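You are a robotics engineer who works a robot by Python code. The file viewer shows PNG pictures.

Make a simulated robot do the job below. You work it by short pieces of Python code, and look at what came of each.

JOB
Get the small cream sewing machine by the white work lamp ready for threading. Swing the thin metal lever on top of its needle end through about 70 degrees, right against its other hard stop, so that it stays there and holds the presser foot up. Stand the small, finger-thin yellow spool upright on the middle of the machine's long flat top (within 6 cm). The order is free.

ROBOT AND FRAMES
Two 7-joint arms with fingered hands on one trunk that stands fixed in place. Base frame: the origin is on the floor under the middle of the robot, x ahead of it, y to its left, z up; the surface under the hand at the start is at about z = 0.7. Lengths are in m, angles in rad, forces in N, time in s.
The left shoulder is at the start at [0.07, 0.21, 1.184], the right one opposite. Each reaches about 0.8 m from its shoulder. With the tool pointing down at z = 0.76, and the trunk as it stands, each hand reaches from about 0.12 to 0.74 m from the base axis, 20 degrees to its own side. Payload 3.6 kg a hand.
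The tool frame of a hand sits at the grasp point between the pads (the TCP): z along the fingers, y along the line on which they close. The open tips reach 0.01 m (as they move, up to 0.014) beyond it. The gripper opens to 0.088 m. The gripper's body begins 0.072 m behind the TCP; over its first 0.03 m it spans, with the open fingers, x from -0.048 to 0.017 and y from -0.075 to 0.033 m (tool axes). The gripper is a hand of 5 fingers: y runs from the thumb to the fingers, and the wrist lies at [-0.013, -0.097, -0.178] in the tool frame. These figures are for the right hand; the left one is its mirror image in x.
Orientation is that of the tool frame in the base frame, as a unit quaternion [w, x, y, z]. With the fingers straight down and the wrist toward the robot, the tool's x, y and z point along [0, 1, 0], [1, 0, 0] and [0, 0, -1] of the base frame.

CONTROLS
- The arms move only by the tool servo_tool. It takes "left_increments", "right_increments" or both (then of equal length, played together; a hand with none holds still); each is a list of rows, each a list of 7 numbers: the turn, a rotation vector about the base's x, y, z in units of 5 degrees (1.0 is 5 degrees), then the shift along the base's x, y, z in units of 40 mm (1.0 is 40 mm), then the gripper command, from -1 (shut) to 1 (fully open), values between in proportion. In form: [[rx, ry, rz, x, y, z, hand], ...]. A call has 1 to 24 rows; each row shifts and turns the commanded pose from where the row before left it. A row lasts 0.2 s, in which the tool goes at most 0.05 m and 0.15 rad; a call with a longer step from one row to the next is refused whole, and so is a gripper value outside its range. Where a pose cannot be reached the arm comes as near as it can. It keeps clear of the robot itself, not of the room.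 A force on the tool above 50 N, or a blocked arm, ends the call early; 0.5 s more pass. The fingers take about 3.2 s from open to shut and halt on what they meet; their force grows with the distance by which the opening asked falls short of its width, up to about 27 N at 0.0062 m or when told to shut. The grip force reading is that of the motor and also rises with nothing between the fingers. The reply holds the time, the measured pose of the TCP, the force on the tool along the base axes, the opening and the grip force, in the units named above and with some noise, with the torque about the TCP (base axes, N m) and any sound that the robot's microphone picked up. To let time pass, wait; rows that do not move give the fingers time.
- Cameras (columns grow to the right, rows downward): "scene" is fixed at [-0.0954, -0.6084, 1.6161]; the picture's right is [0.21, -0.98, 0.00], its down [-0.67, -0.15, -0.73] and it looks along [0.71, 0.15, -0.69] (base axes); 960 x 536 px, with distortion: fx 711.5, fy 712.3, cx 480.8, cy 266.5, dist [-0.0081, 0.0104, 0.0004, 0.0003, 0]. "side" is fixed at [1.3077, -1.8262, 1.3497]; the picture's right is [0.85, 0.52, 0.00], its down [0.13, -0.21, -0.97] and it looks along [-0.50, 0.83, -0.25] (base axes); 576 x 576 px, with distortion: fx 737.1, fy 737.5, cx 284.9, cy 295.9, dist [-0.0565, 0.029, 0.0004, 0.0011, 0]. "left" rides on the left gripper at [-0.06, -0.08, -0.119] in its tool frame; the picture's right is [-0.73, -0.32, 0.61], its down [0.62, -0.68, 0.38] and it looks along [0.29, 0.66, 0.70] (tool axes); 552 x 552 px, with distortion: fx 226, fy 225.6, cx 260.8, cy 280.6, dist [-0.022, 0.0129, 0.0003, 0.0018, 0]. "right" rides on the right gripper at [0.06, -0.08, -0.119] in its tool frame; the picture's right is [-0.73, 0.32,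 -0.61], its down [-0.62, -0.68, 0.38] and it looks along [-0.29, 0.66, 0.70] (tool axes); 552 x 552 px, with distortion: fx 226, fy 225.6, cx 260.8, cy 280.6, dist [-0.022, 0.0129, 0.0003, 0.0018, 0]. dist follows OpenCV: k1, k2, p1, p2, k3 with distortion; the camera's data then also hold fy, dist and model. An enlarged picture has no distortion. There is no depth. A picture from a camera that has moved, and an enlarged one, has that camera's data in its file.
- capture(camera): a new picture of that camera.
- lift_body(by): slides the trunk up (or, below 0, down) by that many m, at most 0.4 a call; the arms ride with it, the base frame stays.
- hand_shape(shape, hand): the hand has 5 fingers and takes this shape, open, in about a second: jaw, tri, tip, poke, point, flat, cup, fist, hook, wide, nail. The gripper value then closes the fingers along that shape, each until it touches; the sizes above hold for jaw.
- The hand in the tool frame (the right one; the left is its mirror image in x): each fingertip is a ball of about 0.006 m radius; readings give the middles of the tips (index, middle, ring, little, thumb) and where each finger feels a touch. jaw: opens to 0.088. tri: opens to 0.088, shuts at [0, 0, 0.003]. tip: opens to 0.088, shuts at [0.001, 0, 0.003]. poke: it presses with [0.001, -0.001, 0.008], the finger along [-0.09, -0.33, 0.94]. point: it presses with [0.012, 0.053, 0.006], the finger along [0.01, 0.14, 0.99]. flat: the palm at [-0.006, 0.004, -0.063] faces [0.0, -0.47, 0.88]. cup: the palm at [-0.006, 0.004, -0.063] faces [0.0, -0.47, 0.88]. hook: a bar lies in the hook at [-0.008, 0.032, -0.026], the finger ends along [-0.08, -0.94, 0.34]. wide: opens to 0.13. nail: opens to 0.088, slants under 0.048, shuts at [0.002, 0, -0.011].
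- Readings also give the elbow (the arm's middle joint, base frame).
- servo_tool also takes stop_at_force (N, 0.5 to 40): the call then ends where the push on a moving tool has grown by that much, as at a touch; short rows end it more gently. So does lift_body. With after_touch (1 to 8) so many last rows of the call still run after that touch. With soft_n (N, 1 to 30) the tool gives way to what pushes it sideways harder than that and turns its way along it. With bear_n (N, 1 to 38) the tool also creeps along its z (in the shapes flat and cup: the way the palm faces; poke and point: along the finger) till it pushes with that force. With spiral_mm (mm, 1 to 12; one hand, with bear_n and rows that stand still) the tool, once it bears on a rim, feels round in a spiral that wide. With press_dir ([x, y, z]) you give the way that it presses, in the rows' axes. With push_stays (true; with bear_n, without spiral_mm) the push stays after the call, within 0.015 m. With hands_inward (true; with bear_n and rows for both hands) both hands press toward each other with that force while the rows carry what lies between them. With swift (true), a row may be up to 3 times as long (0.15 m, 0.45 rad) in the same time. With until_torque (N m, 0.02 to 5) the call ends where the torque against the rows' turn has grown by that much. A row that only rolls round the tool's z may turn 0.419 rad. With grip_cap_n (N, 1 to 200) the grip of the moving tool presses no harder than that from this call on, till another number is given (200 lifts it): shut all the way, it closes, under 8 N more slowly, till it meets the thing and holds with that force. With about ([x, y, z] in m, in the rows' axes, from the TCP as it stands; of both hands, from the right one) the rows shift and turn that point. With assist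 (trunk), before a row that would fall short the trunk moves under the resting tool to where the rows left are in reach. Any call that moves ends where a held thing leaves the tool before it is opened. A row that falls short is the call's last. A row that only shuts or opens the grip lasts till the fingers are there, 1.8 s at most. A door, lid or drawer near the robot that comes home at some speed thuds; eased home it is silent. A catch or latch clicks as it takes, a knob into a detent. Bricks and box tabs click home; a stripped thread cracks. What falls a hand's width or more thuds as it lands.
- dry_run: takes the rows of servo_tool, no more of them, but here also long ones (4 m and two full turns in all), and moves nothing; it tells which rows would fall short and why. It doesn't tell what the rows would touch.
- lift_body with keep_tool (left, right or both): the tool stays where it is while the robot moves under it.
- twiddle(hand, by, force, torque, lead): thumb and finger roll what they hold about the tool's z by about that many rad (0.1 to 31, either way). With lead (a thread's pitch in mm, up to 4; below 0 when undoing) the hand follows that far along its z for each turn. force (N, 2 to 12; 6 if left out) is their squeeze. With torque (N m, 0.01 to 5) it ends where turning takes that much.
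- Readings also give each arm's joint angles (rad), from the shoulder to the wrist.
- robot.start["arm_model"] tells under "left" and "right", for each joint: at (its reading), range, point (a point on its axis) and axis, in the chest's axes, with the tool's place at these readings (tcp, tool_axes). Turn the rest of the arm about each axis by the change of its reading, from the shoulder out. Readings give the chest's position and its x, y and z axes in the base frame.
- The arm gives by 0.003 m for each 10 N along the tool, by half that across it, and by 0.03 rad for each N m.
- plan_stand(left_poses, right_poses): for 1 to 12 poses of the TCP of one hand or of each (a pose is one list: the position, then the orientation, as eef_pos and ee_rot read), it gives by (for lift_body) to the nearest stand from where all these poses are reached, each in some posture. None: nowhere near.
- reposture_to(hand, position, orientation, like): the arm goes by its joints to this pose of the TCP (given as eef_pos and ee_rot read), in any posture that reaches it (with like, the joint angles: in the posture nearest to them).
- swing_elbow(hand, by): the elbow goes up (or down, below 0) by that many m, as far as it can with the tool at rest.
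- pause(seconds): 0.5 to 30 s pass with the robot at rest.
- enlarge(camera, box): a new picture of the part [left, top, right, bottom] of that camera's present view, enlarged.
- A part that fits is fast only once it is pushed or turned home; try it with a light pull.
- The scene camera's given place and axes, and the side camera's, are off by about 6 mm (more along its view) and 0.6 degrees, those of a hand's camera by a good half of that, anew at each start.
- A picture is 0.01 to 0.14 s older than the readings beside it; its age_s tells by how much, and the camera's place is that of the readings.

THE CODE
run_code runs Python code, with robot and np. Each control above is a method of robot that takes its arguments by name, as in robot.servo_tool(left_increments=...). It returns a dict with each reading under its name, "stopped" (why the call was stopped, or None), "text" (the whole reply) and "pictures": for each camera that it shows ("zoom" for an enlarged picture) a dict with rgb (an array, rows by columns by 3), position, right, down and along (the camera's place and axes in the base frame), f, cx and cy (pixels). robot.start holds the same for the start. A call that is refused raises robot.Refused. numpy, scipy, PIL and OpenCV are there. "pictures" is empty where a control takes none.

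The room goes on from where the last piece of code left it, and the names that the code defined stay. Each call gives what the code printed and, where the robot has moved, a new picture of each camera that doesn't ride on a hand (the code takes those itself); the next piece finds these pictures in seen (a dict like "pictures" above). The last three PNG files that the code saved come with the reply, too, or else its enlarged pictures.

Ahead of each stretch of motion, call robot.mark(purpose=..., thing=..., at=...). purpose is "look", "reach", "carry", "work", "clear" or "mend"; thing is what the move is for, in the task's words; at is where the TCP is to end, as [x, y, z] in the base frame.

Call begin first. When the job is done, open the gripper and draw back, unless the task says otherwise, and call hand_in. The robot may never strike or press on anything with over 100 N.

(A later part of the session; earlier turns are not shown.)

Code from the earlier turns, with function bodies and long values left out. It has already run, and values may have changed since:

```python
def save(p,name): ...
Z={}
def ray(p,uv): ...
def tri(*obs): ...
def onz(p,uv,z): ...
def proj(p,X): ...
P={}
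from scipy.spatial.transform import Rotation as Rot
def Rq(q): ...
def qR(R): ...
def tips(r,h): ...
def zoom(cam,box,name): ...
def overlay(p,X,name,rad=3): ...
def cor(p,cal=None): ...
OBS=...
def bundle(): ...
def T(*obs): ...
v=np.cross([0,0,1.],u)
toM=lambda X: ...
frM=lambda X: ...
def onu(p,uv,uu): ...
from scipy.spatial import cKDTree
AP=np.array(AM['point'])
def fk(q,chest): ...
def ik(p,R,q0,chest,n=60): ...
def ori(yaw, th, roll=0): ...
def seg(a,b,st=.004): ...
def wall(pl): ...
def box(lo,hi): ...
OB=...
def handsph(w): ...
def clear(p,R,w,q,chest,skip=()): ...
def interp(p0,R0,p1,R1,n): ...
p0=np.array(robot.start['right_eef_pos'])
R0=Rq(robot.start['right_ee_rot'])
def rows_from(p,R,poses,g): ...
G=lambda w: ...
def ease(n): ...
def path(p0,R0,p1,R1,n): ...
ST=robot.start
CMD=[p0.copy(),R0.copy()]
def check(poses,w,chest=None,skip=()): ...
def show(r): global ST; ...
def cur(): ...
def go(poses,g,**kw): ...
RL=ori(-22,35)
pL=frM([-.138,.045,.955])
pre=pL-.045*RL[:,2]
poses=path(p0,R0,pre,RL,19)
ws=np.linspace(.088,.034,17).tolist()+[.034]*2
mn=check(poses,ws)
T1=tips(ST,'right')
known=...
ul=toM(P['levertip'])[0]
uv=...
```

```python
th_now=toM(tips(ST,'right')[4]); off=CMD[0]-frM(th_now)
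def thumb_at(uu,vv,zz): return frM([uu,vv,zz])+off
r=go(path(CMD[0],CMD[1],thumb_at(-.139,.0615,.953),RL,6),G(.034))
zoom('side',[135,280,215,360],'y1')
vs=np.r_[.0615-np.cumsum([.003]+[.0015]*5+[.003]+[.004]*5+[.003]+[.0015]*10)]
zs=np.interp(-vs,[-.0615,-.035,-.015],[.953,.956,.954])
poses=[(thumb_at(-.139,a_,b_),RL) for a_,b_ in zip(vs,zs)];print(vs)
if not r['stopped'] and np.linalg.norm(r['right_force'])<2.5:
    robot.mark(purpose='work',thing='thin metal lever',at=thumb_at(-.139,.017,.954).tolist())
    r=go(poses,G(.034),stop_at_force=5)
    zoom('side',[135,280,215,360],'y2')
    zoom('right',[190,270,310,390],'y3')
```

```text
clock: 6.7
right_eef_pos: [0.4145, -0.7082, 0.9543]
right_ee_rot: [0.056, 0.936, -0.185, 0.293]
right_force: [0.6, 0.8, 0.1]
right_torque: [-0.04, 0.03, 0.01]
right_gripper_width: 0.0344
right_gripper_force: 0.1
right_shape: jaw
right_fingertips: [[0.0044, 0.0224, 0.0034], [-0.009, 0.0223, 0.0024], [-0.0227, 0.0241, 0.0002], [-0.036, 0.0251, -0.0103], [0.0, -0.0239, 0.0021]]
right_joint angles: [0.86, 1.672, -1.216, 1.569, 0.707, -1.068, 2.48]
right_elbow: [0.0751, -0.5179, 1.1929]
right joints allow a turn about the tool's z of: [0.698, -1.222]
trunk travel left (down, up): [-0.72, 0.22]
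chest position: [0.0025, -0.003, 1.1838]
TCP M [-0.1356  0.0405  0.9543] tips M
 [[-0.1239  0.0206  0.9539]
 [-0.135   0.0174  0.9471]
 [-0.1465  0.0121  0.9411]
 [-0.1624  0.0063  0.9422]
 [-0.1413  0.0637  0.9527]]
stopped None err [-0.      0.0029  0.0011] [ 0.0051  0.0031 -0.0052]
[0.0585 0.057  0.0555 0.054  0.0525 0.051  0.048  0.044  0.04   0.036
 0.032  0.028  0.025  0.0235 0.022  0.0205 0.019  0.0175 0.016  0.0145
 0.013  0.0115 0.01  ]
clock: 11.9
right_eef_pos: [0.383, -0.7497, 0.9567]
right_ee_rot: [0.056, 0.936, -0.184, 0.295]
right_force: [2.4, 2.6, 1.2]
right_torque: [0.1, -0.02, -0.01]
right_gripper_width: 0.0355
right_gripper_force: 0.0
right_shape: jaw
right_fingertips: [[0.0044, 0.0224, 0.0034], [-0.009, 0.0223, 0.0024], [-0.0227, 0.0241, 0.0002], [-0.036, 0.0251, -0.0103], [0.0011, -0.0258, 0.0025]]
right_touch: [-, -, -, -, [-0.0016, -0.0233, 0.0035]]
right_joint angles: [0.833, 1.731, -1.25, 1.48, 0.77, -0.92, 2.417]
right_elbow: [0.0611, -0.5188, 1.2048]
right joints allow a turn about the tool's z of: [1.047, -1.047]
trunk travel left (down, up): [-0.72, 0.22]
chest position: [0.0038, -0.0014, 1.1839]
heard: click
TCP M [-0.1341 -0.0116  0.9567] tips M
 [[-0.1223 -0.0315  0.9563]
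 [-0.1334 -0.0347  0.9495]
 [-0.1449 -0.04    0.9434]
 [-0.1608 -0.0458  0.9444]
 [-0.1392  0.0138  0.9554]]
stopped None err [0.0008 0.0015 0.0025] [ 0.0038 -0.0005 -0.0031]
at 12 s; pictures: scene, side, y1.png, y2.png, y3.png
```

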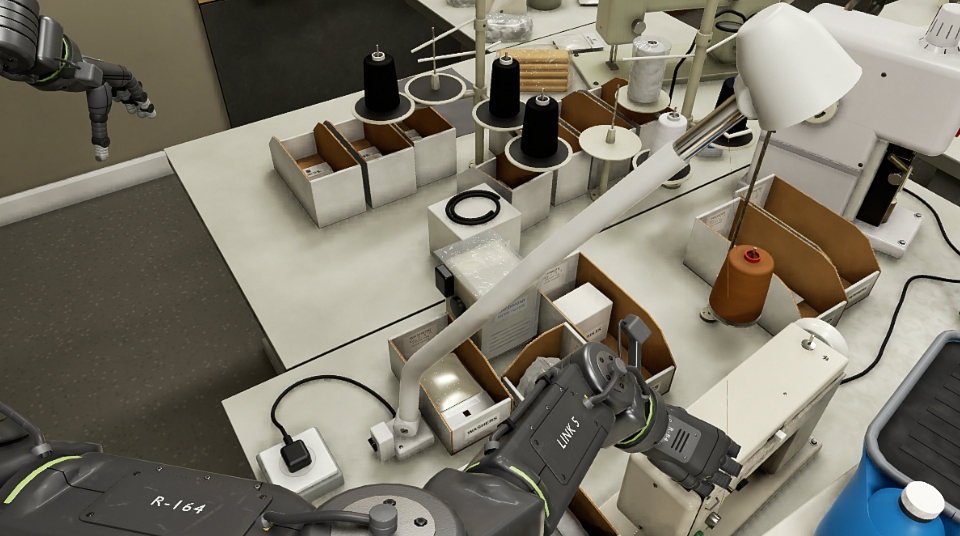

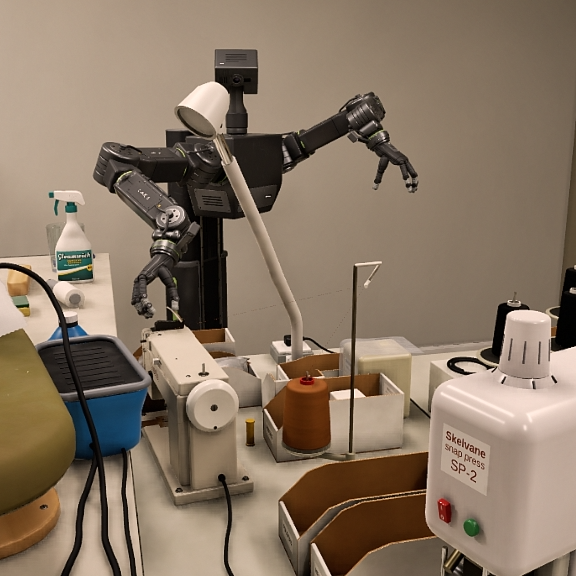

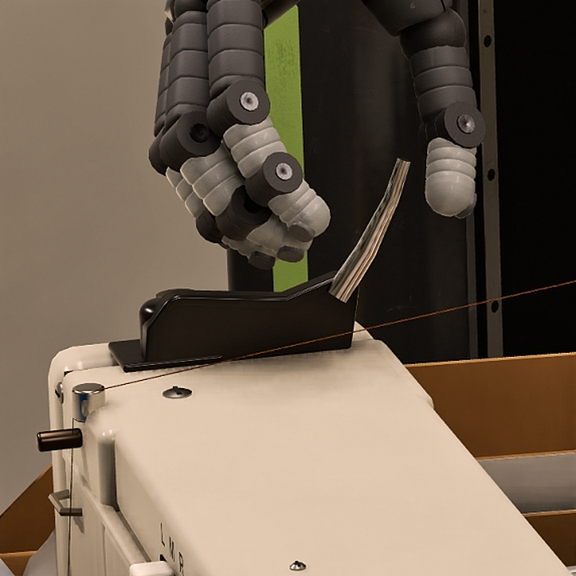

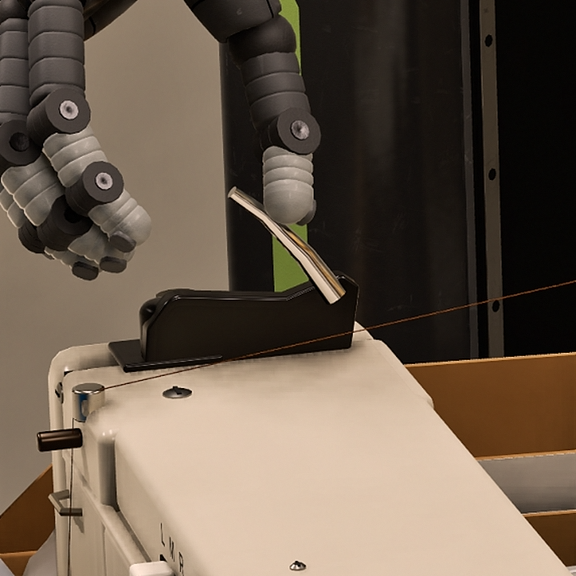

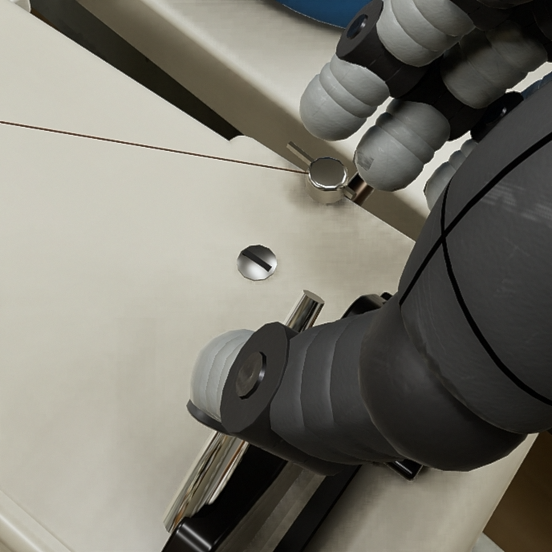

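```python
def lever_ang(n,tip,base=(337,296)):
    t_=toM(onu(cor(n),tip,-.142));b_=toM(onu(cor(n),base,-.141));return np.degrees(np.arctan2(t_[1]-b_[1],t_[2]-b_[2])),t_,b_
print(lever_ang('y1',(403,160)),lever_ang('y2',(231,191)))
X,er=T(('y2',(231,191)),('y3',(314,296)));print(toM(X),er)
OB['lever']=(frM(seg([-.141,.029,.926],toM(X))),.003);KD={k:(cKDTree(x),r_) for k,(x,r_) in OB.items()}
zoom('side',[140,390,196,446],'j2')
SP=np.array([.5672,-.7188,0])
print(robot.plan_stand(right_poses=[list(SP+[0,0,.738])+qR(ori(-5,38)),list(frM([-.005,-.008,.948]))+qR(ori(-18,38)),list(frM([-.005,-.008,.995]))+qR(ori(-18,38))])['text'])
for th in (35,38,42):
  for dz in (-.10,-.13,-.16):
    c_=np.array(ST['chest position'])+[0,0,dz]
    print(th,dz,[round(np.linalg.norm(p_+ori(y_,th)@[-.013,-.097,-.178]-c_-AP[1]),3) for p_,y_ in((SP+[0,0,.738],-5),(frM([-.005,-.008,.948]),-18),(frM([-.005,-.008,.995]),-18))])
```

```text
(np.float64(28.58221326332115), array([-0.142 ,  0.049 ,  0.9632]), array([-0.141 ,  0.0288,  0.9261])) (np.float64(-40.702696099024045), array([-0.142 ,  0.0005,  0.9589]), array([-0.141 ,  0.0288,  0.9261]))
[-0.1415  0.001   0.9588] [0.0006 0.0006]
by: None
35 -0.1 [np.float64(0.599), np.float64(0.595), np.float64(0.597)]
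35 -0.13 [np.float64(0.589), np.float64(0.596), np.float64(0.601)]
35 -0.16 [np.float64(0.581), np.float64(0.599), np.float64(0.605)]
38 -0.1 [np.float64(0.596), np.float64(0.59), np.float64(0.591)]
38 -0.13 [np.float64(0.586), np.float64(0.59), np.float64(0.594)]
38 -0.16 [np.float64(0.577), np.float64(0.592), np.float64(0.599)]
42 -0.1 [np.float64(0.593), np.float64(0.583), np.float64(0.584)]
42 -0.13 [np.float64(0.582), np.float64(0.583), np.float64(0.586)]
42 -0.16 [np.float64(0.573), np.float64(0.585), np.float64(0.59)]
at 12 s; pictures: scene, side, j2.png
```

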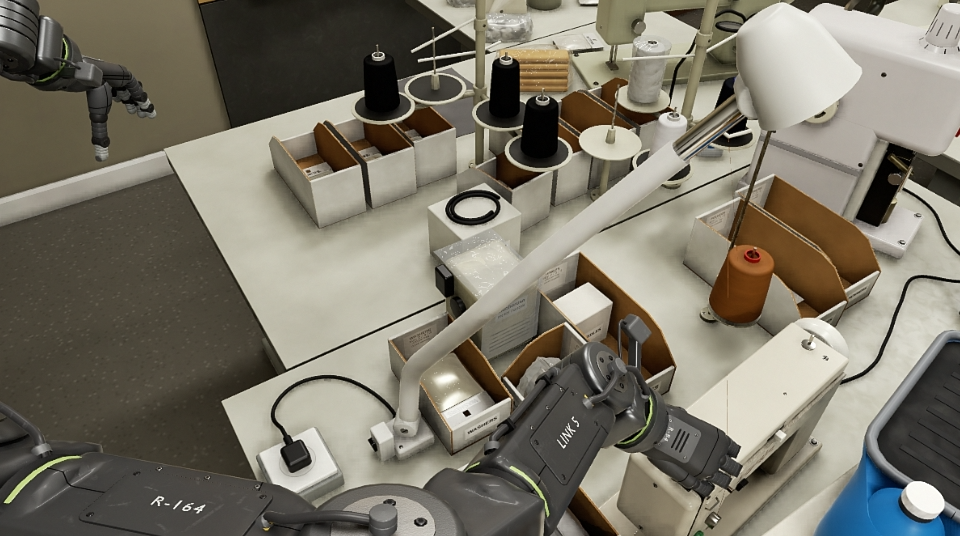

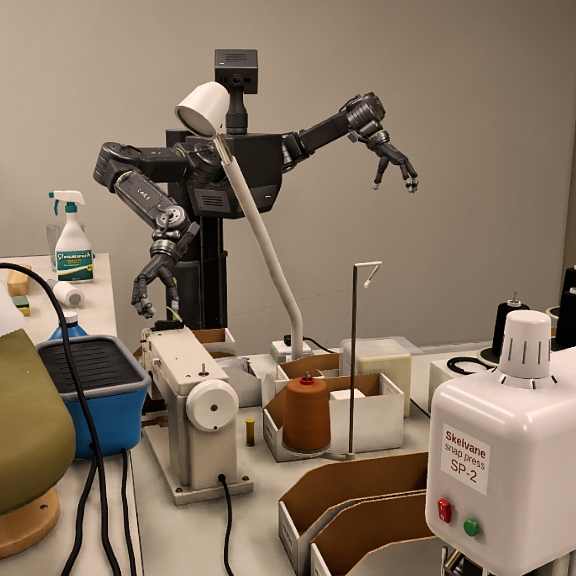

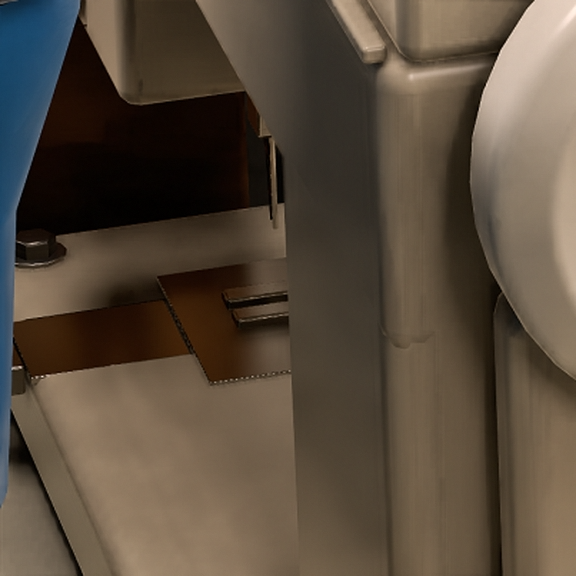

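```python
def ps_(L): return robot.plan_stand(right_poses=[[float(x) for x in p_]+qR(R_) for p_,R_ in L])['text']
for th in (38,42,45):
    pk=(SP+[0,0,.739],ori(-8,th))
    print(th,'pick',ps_([pk]))
    for tg in ([-.005,-.008],[-.015,-.005],[-.025,-.008]):
        pl=[(frM(tg+[z_]),ori(-20,th)) for z_ in (.949,.995)]
        print('   ',tg,round(np.linalg.norm((pl[0][0]+pl[0][1]@[-.013,-.097,-.178]-ST['chest position']-AP[1])[:2]),3),ps_(pl),'| all',ps_([pk]+pl))
```

```text
38 pick by: -0.3
    [-0.005, -0.008] 0.59 by: None | all by: None
    [-0.015, -0.005] 0.579 by: None | all by: None
    [-0.025, -0.008] 0.571 by: None | all by: None
42 pick by: -0.3
    [-0.005, -0.008] 0.583 by: None | all by: None
    [-0.015, -0.005] 0.572 by: None | all by: None
    [-0.025, -0.008] 0.564 by: -0.1 | all by: None
45 pick by: -0.3
    [-0.005, -0.008] 0.578 by: None | all by: None
    [-0.015, -0.005] 0.567 by: -0.1 | all by: None
    [-0.025, -0.008] 0.559 by: -0.1 | all by: None
at 12 s; pictures: scene, side
```

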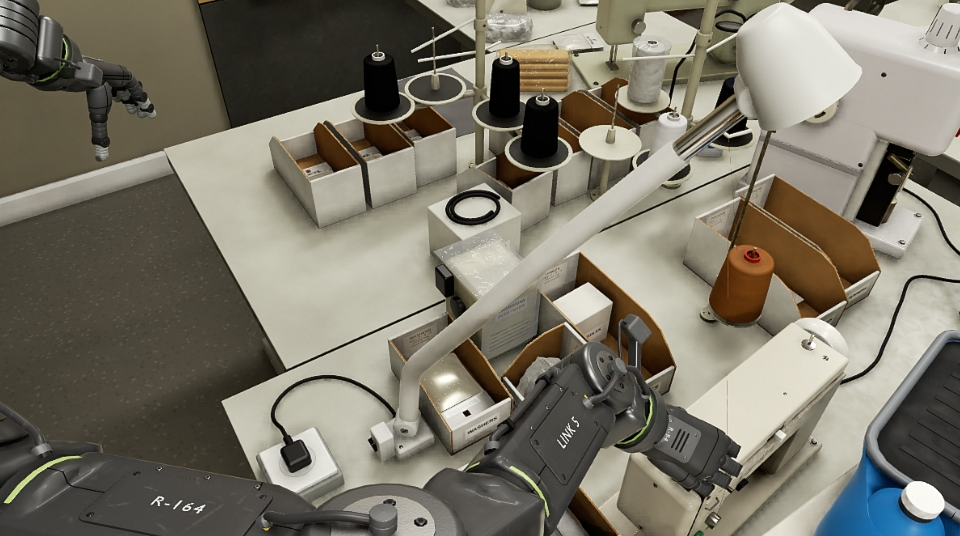

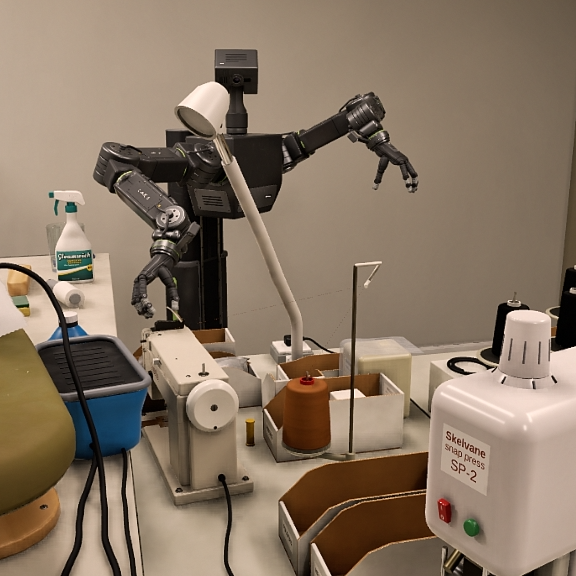

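```python
R_=ori(-20,42);sh=np.array(ST['chest position'])+AP[1]
dirn=np.array([np.cos(np.radians(-56)),np.sin(np.radians(-56)),0])
for dist in (.565,.575,.58,.585,.59,.595,.60,.61):
    p_=sh+dirn*dist-R_@[-.013,-.097,-.178]
    print(dist,robot.dry_run(right_increments=rows_from(CMD[0],CMD[1],path(CMD[0],CMD[1],p_,R_,10),0))['text'].split('\nright fingertips')[0])
```

```text
0.565 every row is in reach
0.575 every row is in reach
0.58 every row is in reach
0.585 every row is in reach
0.59 every row is in reach
0.595 every row is in reach
0.6 every row is in reach
0.61 right hand would fall short: row 10 (row 10: the arm is stretched; short by 0.011 m and 0.0 rad; no clear posture reaches the last pose from here; with assist the robot looks for a place from which the rows are in reach)
at 12 s; pictures: scene, side
```

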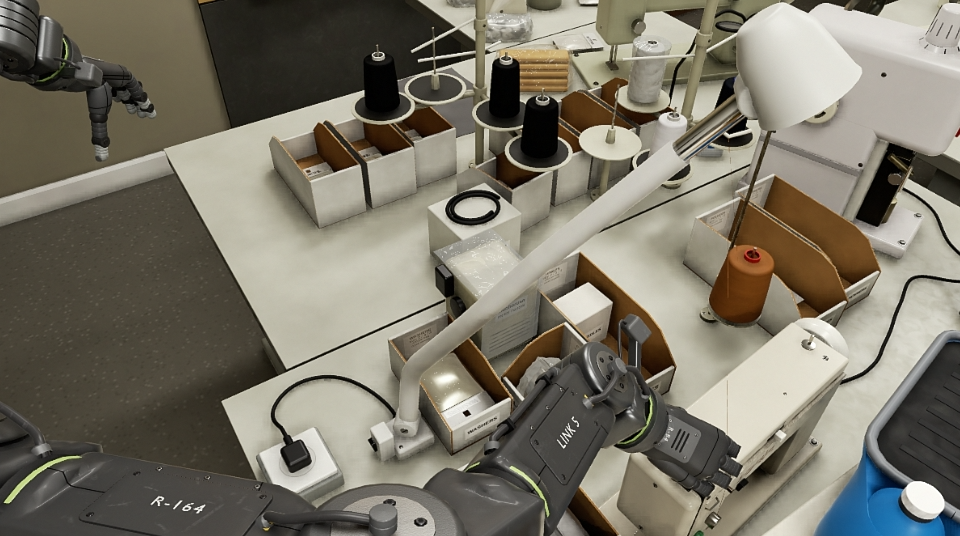

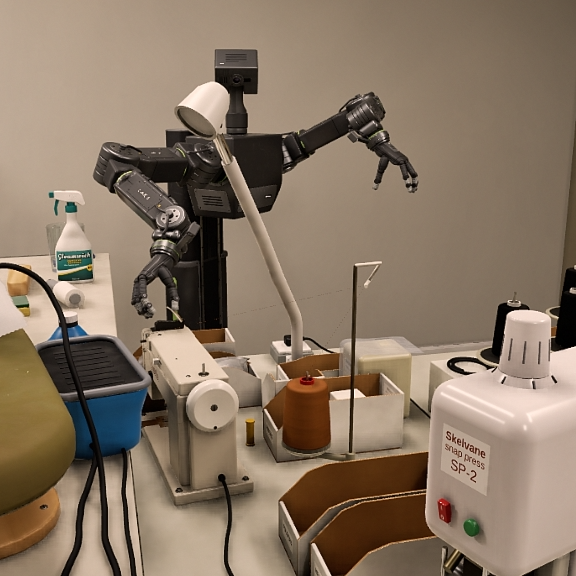

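```python
from scipy.interpolate import PchipInterpolator
for z_ in (.7,.74,.78,.82): print(z_,toM(onz(cor('a'),(750,375),z_))[1],toM(onz(cor('a'),(535,538),z_))[1],toM(onz(cor('D'),(128,450),z_))[1],toM(onz(cor('D'),(108,253),z_))[1],onz(cor('D'),(75,278),z_))
def spl(way,n):
    # way: (position, yaw, slant)
    A=np.array([np.r_[w_[0],w_[1],w_[2]] for w_ in way]);s=np.r_[0,np.cumsum(np.linalg.norm(np.diff(A[:,:3],axis=0),axis=1))]
    B=PchipInterpolator(s/s[-1],A)(ease(n));return [(x[:3],ori(x[3],x[4])) for x in B]
TH=41
w1=[(CMD[0],-22,35),(frM([-.139,.0,.982]),-21,35),(frM([-.148,.035,.992]),-16,37),(frM([-.158,.118,.985]),-4,TH)]
po1=spl(w1,11);check(po1,.036)
chL=np.array(ST['chest position'])-[0,0,.14]
print('down')
for dz in (.035,.07,.105,.14): check([(po1[-1][0]-[0,0,dz],po1[-1][1])],.038,np.array(ST['chest position'])-[0,0,dz])
RP=ori(-4,TH);pP=SP+[0,0,.739]
w2=[(po1[-1][0]-[0,0,.14],-4,TH),(frM([-.09,.118,.81]),-4,TH),(pP-.04*RP[:,2],-4,TH)]
print('in');check(spl(w2,8)+path(pP-.04*RP[:,2],RP,pP,RP,4),.038,chL)
```

```text
0.7 -0.10946604808959842 -0.08803498090213653 -0.10185143860179371 0.10932492013777466 [-0.7987  0.1248  0.7   ]
0.74 -0.11329419286152755 -0.092799960107105 -0.11199340908844274 0.08613038974974042 [-0.6688  0.0047  0.74  ]
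0.78 -0.1171223376334566 -0.09756493931207352 -0.12213537957509182 0.06293585936170562 [-0.5389 -0.1154  0.78  ]
0.82 -0.12095048240538558 -0.10232991851704201 -0.1322773500617409 0.03974132897367101 [-0.409  -0.2355  0.82  ]
[-0.135 -0.011  0.964] 0.0000 {'lever': (1, 'thumb'), 'machine': (16, 'finger'), 'thread': (39, 'finger'), 'pole': (83, 'camera')}
[-0.137 -0.006  0.975] 0.0000 {'lever': (12, 'thumb'), 'machine': (26, 'finger'), 'thread': (51, 'finger'), 'pole': (76, 'camera')}
[-0.14   0.002  0.983] 0.0000 {'lever': (20, 'finger'), 'machine': (34, 'finger'), 'thread': (60, 'finger'), 'pole': (70, 'camera')}
[-0.144  0.016  0.989] 0.0000 {'lever': (15, 'finger'), 'machine': (39, 'finger'), 'pole': (63, 'camera'), 'thread': (70, 'finger')}
[-0.148  0.034  0.992] 0.0000 {'lever': (15, 'finger'), 'machine': (40, 'finger'), 'pole': (58, 'camera'), 'thread': (79, 'finger')}
[-0.151  0.051  0.992] 0.0000 {'lever': (22, 'finger'), 'machine': (40, 'finger'), 'pole': (54, 'camera'), 'thread': (88, 'finger')}
[-0.154  0.067  0.992] 0.0000 {'lever': (34, 'finger'), 'machine': (40, 'finger'), 'pole': (51, 'camera'), 'thread': (97, 'finger')}
[-0.155  0.083  0.991] 0.0000 {'machine': (42, 'finger'), 'lever': (44, 'finger'), 'pole': (50, 'camera'), 'thread': (106, 'finger')}
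[-0.157  0.097  0.989] 0.0000 {'machine': (47, 'finger'), 'pole': (48, 'camera'), 'lever': (48, 'finger'), 'thread': (114, 'finger')}
[-0.158  0.109  0.987] 0.0000 {'pole': (47, 'camera'), 'machine': (52, 'finger'), 'lever': (53, 'finger'), 'thread': (120, 'finger')}
[-0.158  0.118  0.985] 0.0000 {'pole': (47, 'camera'), 'machine': (54, 'finger'), 'lever': (57, 'finger'), 'thread': (123, 'finger')}
down
[-0.158  0.118  0.95 ] 0.0001 {'machine': (29, 'finger'), 'lever': (39, 'finger'), 'pole': (40, 'camera'), 'thread': (110, 'finger')}
[-0.158  0.118  0.915] 0.0001 {'machine': (3, 'finger'), 'lever': (30, 'finger'), 'pole': (38, 'camera'), 'bin3': (97, 'finger')}
[-0.158  0.118  0.88 ] 0.0001 {'machine': (1, 'finger'), 'lever': (36, 'finger'), 'pole': (42, 'camera'), 'bin3': (63, 'finger')}
[-0.158  0.118  0.845] 0.0001 {'machine': (1, 'finger'), 'bin3': (32, 'finger'), 'lever': (50, 'finger'), 'pole': (51, 'camera')}
in
[-0.147  0.118  0.84 ] 0.0000 {'machine': (1, 'finger'), 'bin3': (37, 'finger'), 'lever': (48, 'finger'), 'pole': (49, 'camera')}
[-0.131  0.119  0.832] 0.0000 {'machine': (1, 'finger'), 'bin3': (48, 'finger'), 'lever': (48, 'finger'), 'pole': (51, 'camera')}
[-0.112  0.119  0.823] 0.0000 {'machine': (2, 'finger'), 'bin3': (49, 'palm'), 'lever': (54, 'palm'), 'clamps': (56, 'thumb')}
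[-0.092  0.118  0.811] 0.0000 {'machine': (1, 'finger'), 'bin3': (47, 'palm'), 'clamps': (50, 'thumb'), 'lever': (60, 'flange')}
[-0.073  0.117  0.799] 0.0000 {'machine': (0, 'finger'), 'bin3': (42, 'flange'), 'clamps': (49, 'thumb'), 'lever': (57, 'flange')}
[-0.056  0.116  0.787] 0.0000 {'machine': (-1, 'finger'), 'bin3': (38, 'flange'), 'hinges': (46, 'thumb'), 'clamps': (48, 'thumb')}
[-0.041  0.114  0.777] 0.0000 {'machine': (-3, 'finger'), 'hinges': (33, 'thumb'), 'bin3': (38, 'flange'), 'clamps': (48, 'thumb')}
[-0.032  0.113  0.769] 0.0000 {'machine': (-4, 'finger'), 'hinges': (27, 'thumb'), 'bin3': (38, 'flange'), 'lever': (47, 'wrist')}
[-0.027  0.116  0.763] 0.0000 {'machine': (-1, 'finger'), 'hinges': (22, 'thumb'), 'bin3': (32, 'wrist'), 'clamps': (45, 'thumb')}
[-0.021  0.121  0.754] 0.0000 {'machine': (4, 'finger'), 'hinges': (16, 'thumb'), 'bin3': (23, 'wrist'), 'clamps': (41, 'thumb')}
[-0.014  0.125  0.745] 0.0000 {'machine': (7, 'finger'), 'hinges': (11, 'thumb'), 'bin3': (16, 'wrist'), 'clamps': (37, 'thumb')}
[-0.01   0.128  0.739] 0.0000 {'machine': (3, 'finger'), 'hinges': (7, 'thumb'), 'bin3': (11, 'wrist'), 'clamps': (36, 'thumb')}
at 12 s; pictures: none, as the robot has not moved
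```

```python
TH=39
w1=[(CMD[0],-22,35),(frM([-.139,.0,.982]),-21,35),(frM([-.149,.035,.992]),-16,36),(frM([-.172,.133,.98]),-5,TH)]
po1=spl(w1,11);check(po1[-3:],.034)
for dz in (.035,.07,.105,.14): check([(po1[-1][0]-[0,0,dz],po1[-1][1])],.038,np.array(ST['chest position'])-[0,0,dz])
robot.mark(purpose='clear',thing='thin metal lever',at=po1[-1][0].tolist())
r=go(po1,G(.034))
zoom('side',[135,280,215,360],'y4');zoom('side',[140,390,196,446],'j3')
H=robot.capture(camera='right')['pictures']['right'];Z['H2']=dict(H,cam='right');save(H,'h2.png')
```

```text
[-0.167  0.11   0.986] 0.0000 {'pole': (48, 'camera'), 'machine': (58, 'finger'), 'lever': (63, 'finger'), 'thread': (130, 'finger')}
[-0.17   0.123  0.983] 0.0000 {'pole': (49, 'camera'), 'machine': (64, 'finger'), 'lever': (69, 'finger'), 'thread': (136, 'finger')}
[-0.172  0.133  0.98 ] 0.0000 {'pole': (49, 'camera'), 'machine': (66, 'finger'), 'lever': (74, 'finger'), 'thread': (141, 'finger')}
[-0.172  0.133  0.945] 0.0000 {'pole': (38, 'camera'), 'machine': (38, 'finger'), 'lever': (57, 'finger'), 'bin3': (125, 'finger')}
[-0.172  0.133  0.91 ] 0.0000 {'machine': (19, 'finger'), 'pole': (32, 'camera'), 'lever': (51, 'finger'), 'bin3': (90, 'finger')}
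[-0.172  0.133  0.875] 0.0000 {'machine': (19, 'finger'), 'pole': (33, 'camera'), 'lever': (55, 'finger'), 'bin3': (56, 'finger')}
[-0.172  0.133  0.84 ] 0.0000 {'machine': (19, 'finger'), 'bin3': (21, 'finger'), 'pole': (39, 'camera'), 'lever': (70, 'finger')}
clock: 14.8
right_eef_pos: [0.4444, -0.6131, 0.9819]
right_ee_rot: [0.018, 0.942, -0.042, 0.333]
right_force: [-0.1, -0.6, -0.1]
right_torque: [0.0, 0.02, 0.01]
right_gripper_width: 0.0342
right_gripper_force: 0.0
right_shape: jaw
right_fingertips: [[0.0044, 0.0224, 0.0034], [-0.009, 0.0223, 0.0024], [-0.0227, 0.0241, 0.0002], [-0.036, 0.0251, -0.0103], [0.0001, -0.0232, 0.0022]]
right_joint angles: [0.855, 1.758, -1.189, 1.892, 0.597, -1.012, 2.517]
right_elbow: [0.0555, -0.5172, 1.2103]
right joints allow a turn about the tool's z of: [0.873, -1.222]
trunk travel left (down, up): [-0.72, 0.22]
chest position: [0.0025, -0.0024, 1.1842]
TCP M [-0.172   0.1333  0.9819] tips M
 [[-0.155   0.1177  0.9822]
 [-0.1642  0.1116  0.9745]
 [-0.1732  0.1034  0.9676]
 [-0.1868  0.0932  0.9674]
 [-0.1837  0.1534  0.9801]]
stopped None err [0.0002 0.0002 0.0019] [-0.0058  0.0013 -0.0039]
at 15 s; pictures: scene, side, y4.png, j3.png, h2.png
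```

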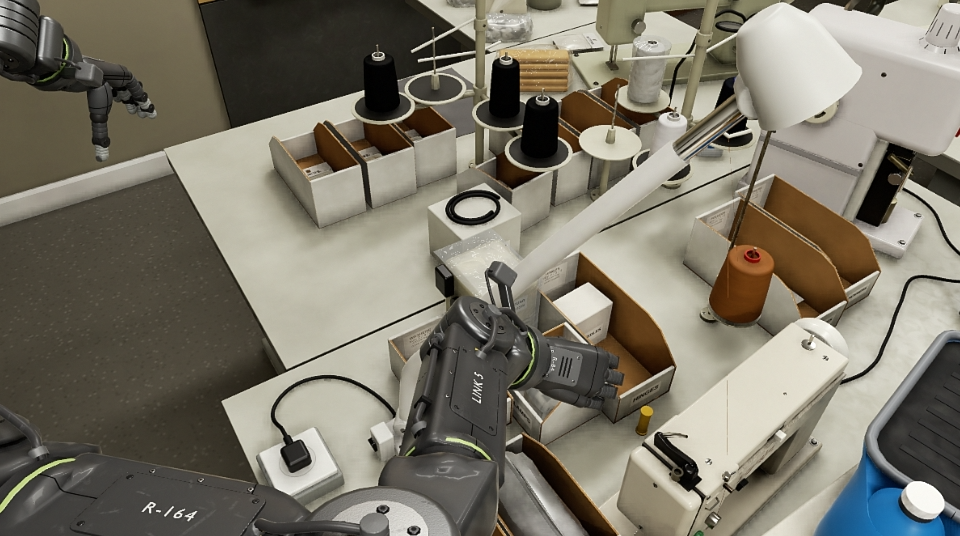

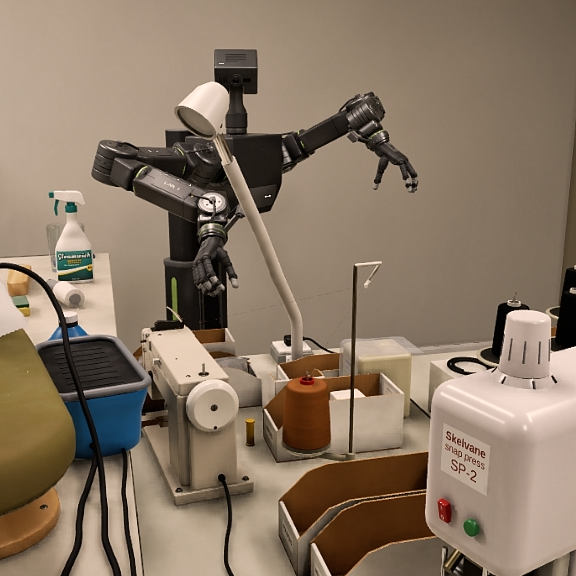

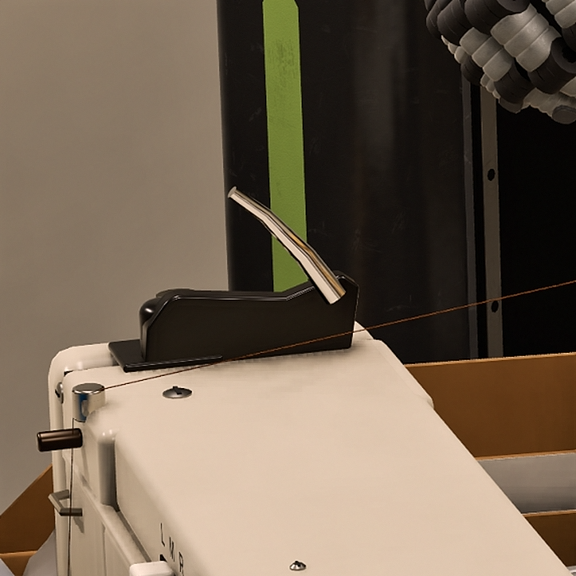

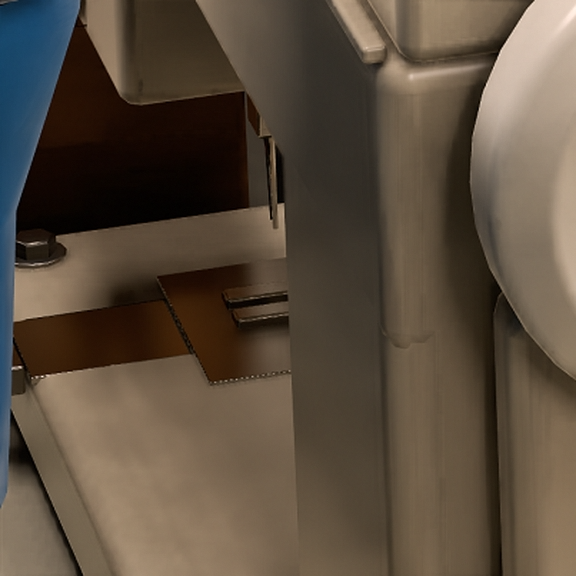

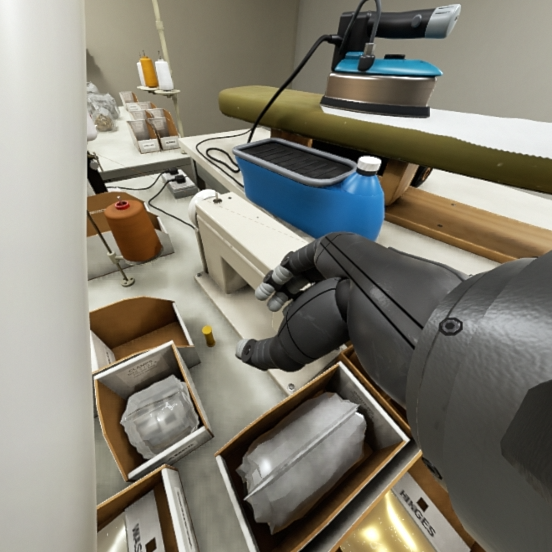

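```python
pP=SP+[0,0,.738]
robot.mark(purpose='reach',thing='yellow spool',at=pP.tolist())
r=robot.hand_shape(shape='tip',hand='right');show(r)
zoom('side',[160,180,290,310],'y5')
zoom('scene',[420,240,680,440],'y6')
```

```text
clock: 15.7
right_eef_pos: [0.4441, -0.6126, 0.9818]
right_ee_rot: [0.018, 0.942, -0.042, 0.333]
right_force: [0.4, 0.2, -0.5]
right_torque: [0.02, 0.03, 0.02]
right_gripper_width: 0.0794
right_gripper_force: 0.0
right_shape: tip
right_fingertips: [[0.0, 0.0468, 0.0023], [-0.007, -0.0029, -0.0373], [-0.021, -0.0067, -0.043], [-0.0302, -0.0073, -0.0468], [-0.0004, -0.0494, 0.0015]]
right_joint angles: [0.853, 1.758, -1.189, 1.894, 0.597, -1.012, 2.519]
right_elbow: [0.0555, -0.5172, 1.2103]
trunk travel left (down, up): [-0.72, 0.22]
chest position: [0.0025, -0.0024, 1.1842]
TCP M [-0.1726  0.1335  0.9818] tips M
 [[-0.1454  0.0953  0.9803]
 [-0.1983  0.12    1.0064]
 [-0.2124  0.1151  1.002 ]
 [-0.2207  0.1103  0.9992]
 [-0.1994  0.1749  0.9801]]
at 16 s; pictures: scene, side, y5.png, y6.png
```

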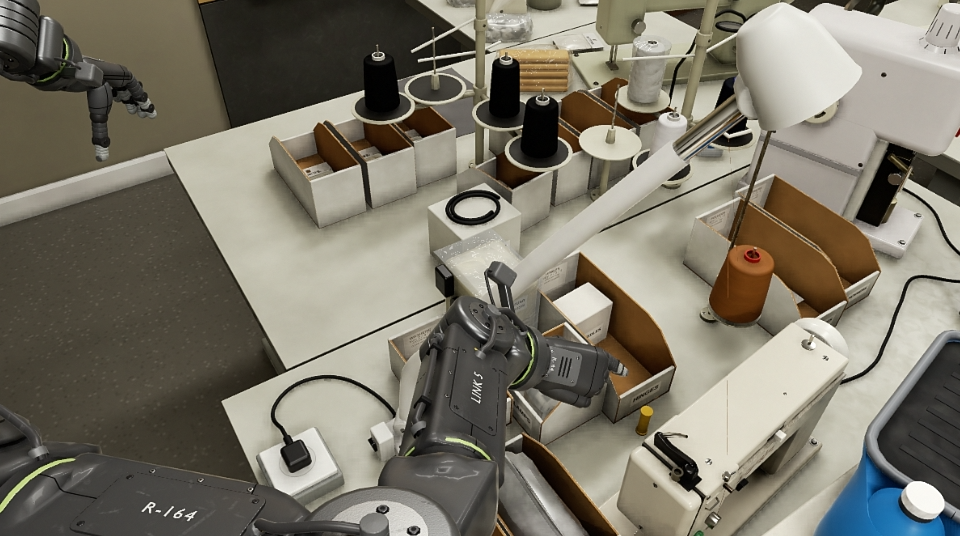

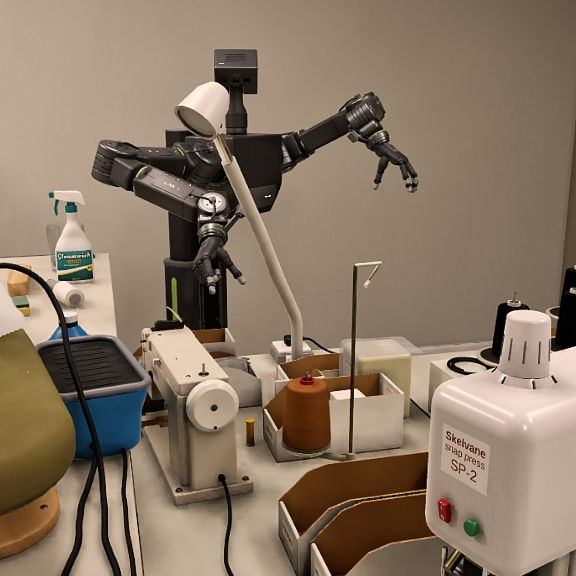

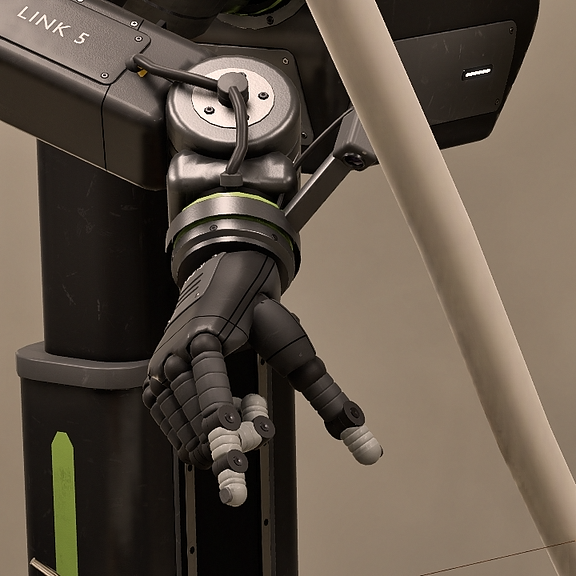

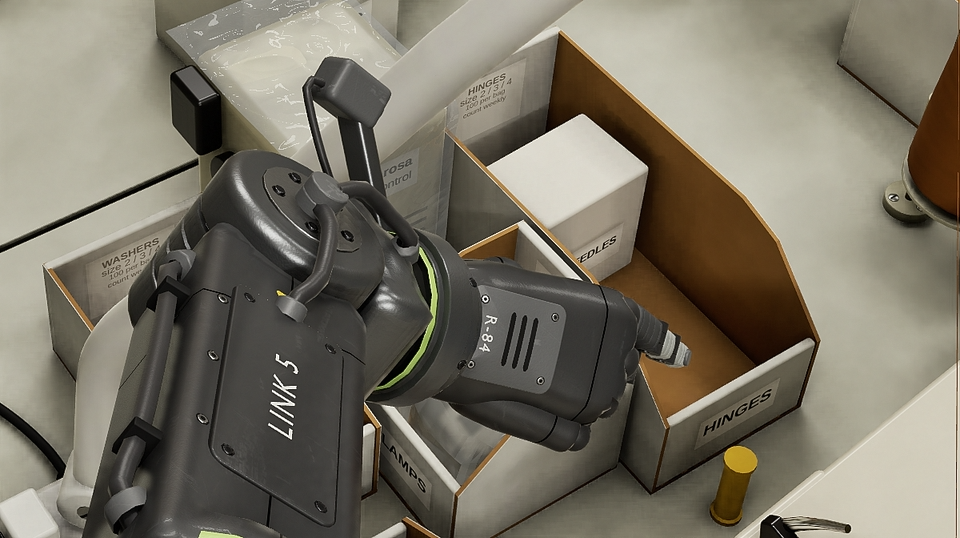

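```python
HELD=None
def handsph(w):
    h=w/2+.006;L=[]
    def cap(n,a,b,r0,r1):
        s=seg(a,b,.006)
        for x,r_ in zip(s,np.linspace(r0,r1,len(s))):L.append((n,x,r_))
    m=[.006,.026+.42*h,-.033];cap('index',[0,h,.003],m,.0065,.009);cap('index',m,[.011,.022,-.07],.009,.01)
    for x0,x1 in((-.007,-.006),(-.021,-.023),(-.031,-.04)):
        m=[(x0+x1)/2,.018,-.032];cap('finger',[x0,-.007,-.04],m,.0065,.009);cap('finger',m,[x1,.022,-.07],.009,.01)
    for x1 in(.011,-.006,-.023,-.04):cap('palm',[x1*.85-.002,.015,-.072],[x1*.6-.005,-.035,-.1],.013,.02)
    cap('thumb',[0,-h,.003],[0,-.03,-.075],.0065,.015)
    axs=np.array([0,.604,.797]);W=np.array([-.013,-.097,-.178])
    cap('flange',W+.04*axs,W+.08*axs,.036,.036)
    cap('camera',[.02,-.06,-.12],[.064,-.088,-.128],.01,.02)
    if HELD is not None: cap('spool',HELD[0],HELD[1],.009,.009)
    return L
mn=min(check([(CMD[0]-[0,0,dz],CMD[1])],.088,np.array(ST['chest position'])-[0,0,dz]) for dz in (.035,.07,.105,.14))
RP=ori(-5,TH)
if mn>8:
    r=robot.lift_body(by=-.14);show(r);CMD[0]=CMD[0]-[0,0,.14];print(cur()[0]-CMD[0])
    w2=[(CMD[0],-5,TH),(frM([-.09,.126,.812]),-5,TH),(pP-.036*RP[:,2]+.004*v,-5,TH)]
    po2=spl(w2,13);ws=np.r_[np.linspace(.083,.034,10),[.034]*3]
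    mn=check(po2,np.r_[[.088]*2,ws[:-2]]);check(path(po2[-1][0],RP,pP,RP,3),.034)
    print(robot.dry_run(right_increments=rows_from(*CMD,po2+[(pP,RP)],0))['text'])
    H=robot.capture(camera='right')['pictures']['right'];Z['H3']=dict(H,cam='right');save(H,'h3.png')
```

```text
[-0.172  0.133  0.945] 0.0001 {'pole': (38, 'camera'), 'machine': (51, 'index'), 'lever': (56, 'index'), 'thread': (116, 'index')}
[-0.172  0.133  0.91 ] 0.0001 {'pole': (32, 'camera'), 'machine': (38, 'index'), 'lever': (48, 'index'), 'bin3': (103, 'thumb')}
[-0.172  0.133  0.875] 0.0001 {'machine': (31, 'index'), 'pole': (33, 'camera'), 'lever': (51, 'index'), 'bin3': (69, 'finger')}
[-0.172  0.133  0.84 ] 0.0001 {'machine': (31, 'index'), 'bin3': (34, 'finger'), 'pole': (39, 'camera'), 'lever': (68, 'index')}
clock: 18.4
right_eef_pos: [0.4433, -0.6118, 0.8431]
right_ee_rot: [0.018, 0.942, -0.042, 0.333]
right_force: [0.1, -0.4, -0.5]
right_torque: [-0.01, 0.01, 0.01]
right_gripper_width: 0.0853
right_gripper_force: 0.0
right_shape: tip
right_fingertips: [[0.0, 0.0468, 0.0023], [-0.0085, -0.0031, -0.0393], [-0.0212, -0.0061, -0.0472], [-0.0322, -0.0066, -0.0521], [0.0003, -0.0507, 0.0008]]
right_joint angles: [0.88, 1.756, -1.208, 1.892, 0.597, -1.016, 2.51]
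right_elbow: [0.054, -0.5205, 1.0694]
trunk travel left (down, up): [-0.58, 0.36]
chest position: [0.0026, -0.0007, 1.0437]
TCP M [-0.1737  0.1336  0.8431] tips M
 [[-0.1465  0.0954  0.8416]
 [-0.2016  0.1189  0.8683]
 [-0.2156  0.1132  0.8664]
 [-0.2255  0.1071  0.8633]
 [-0.2012  0.1762  0.8424]]
[-0.0009  0.0015  0.0031]
[-0.164  0.132  0.839] 0.0000 {'machine': (30, 'index'), 'bin3': (32, 'finger'), 'pole': (37, 'camera'), 'lever': (65, 'index')}
[-0.154  0.132  0.836] 0.0000 {'machine': (26, 'finger'), 'bin3': (31, 'finger'), 'pole': (36, 'camera'), 'lever': (63, 'index')}
[-0.142  0.131  0.833] 0.0000 {'machine': (18, 'finger'), 'bin3': (34, 'finger'), 'pole': (36, 'camera'), 'lever': (60, 'index')}
[-0.129  0.13   0.829] 0.0000 {'machine': (14, 'finger'), 'bin3': (38, 'finger'), 'pole': (39, 'camera'), 'clamps': (52, 'thumb')}
[-0.115  0.128  0.823] 0.0000 {'machine': (13, 'finger'), 'bin3': (42, 'finger'), 'clamps': (43, 'thumb'), 'pole': (45, 'camera')}
[-0.101  0.127  0.817] 0.0000 {'machine': (12, 'finger'), 'clamps': (36, 'thumb'), 'bin3': (49, 'finger'), 'pole': (54, 'camera')}
[-0.088  0.126  0.811] 0.0000 {'machine': (11, 'finger'), 'clamps': (33, 'thumb'), 'bin3': (50, 'palm'), 'pole': (65, 'camera')}
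[-0.075  0.124  0.803] 0.0000 {'machine': (9, 'finger'), 'clamps': (35, 'thumb'), 'bin3': (49, 'palm'), 'lever': (65, 'flange')}
[-0.062  0.123  0.795] 0.0000 {'machine': (8, 'finger'), 'clamps': (37, 'thumb'), 'bin3': (47, 'flange'), 'hinges': (53, 'thumb')}
[-0.051  0.122  0.787] 0.0000 {'machine': (7, 'finger'), 'hinges': (39, 'thumb'), 'clamps': (39, 'thumb'), 'bin3': (45, 'flange')}
[-0.042  0.121  0.779] 0.0000 {'machine': (6, 'finger'), 'hinges': (29, 'thumb'), 'clamps': (41, 'thumb'), 'bin3': (44, 'flange')}
[-0.035  0.12   0.772] 0.0000 {'machine': (5, 'finger'), 'hinges': (23, 'thumb'), 'clamps': (43, 'thumb'), 'bin3': (44, 'flange')}
[-0.029  0.119  0.766] 0.0000 {'machine': (4, 'finger'), 'hinges': (20, 'thumb'), 'bin3': (40, 'wrist'), 'clamps': (43, 'thumb')}
[-0.023  0.122  0.758] 0.0000 {'machine': (7, 'finger'), 'hinges': (16, 'thumb'), 'bin3': (32, 'wrist'), 'clamps': (40, 'thumb')}
[-0.016  0.126  0.746] 0.0000 {'machine': (11, 'finger'), 'hinges': (12, 'thumb'), 'bin3': (23, 'wrist'), 'clamps': (38, 'thumb')}
[-0.01   0.128  0.738] 0.0000 {'hinges': (8, 'thumb'), 'machine': (14, 'finger'), 'bin3': (17, 'wrist'), 'clamps': (37, 'thumb')}
every row is in reach
right fingertips at the last pose, as now bent (base frame): [[0.565, -0.765, 0.737], [0.536, -0.712, 0.765], [0.522, -0.708, 0.763], [0.511, -0.706, 0.761], [0.572, -0.668, 0.739]]
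at 18 s; pictures: scene, side, h3.png
```

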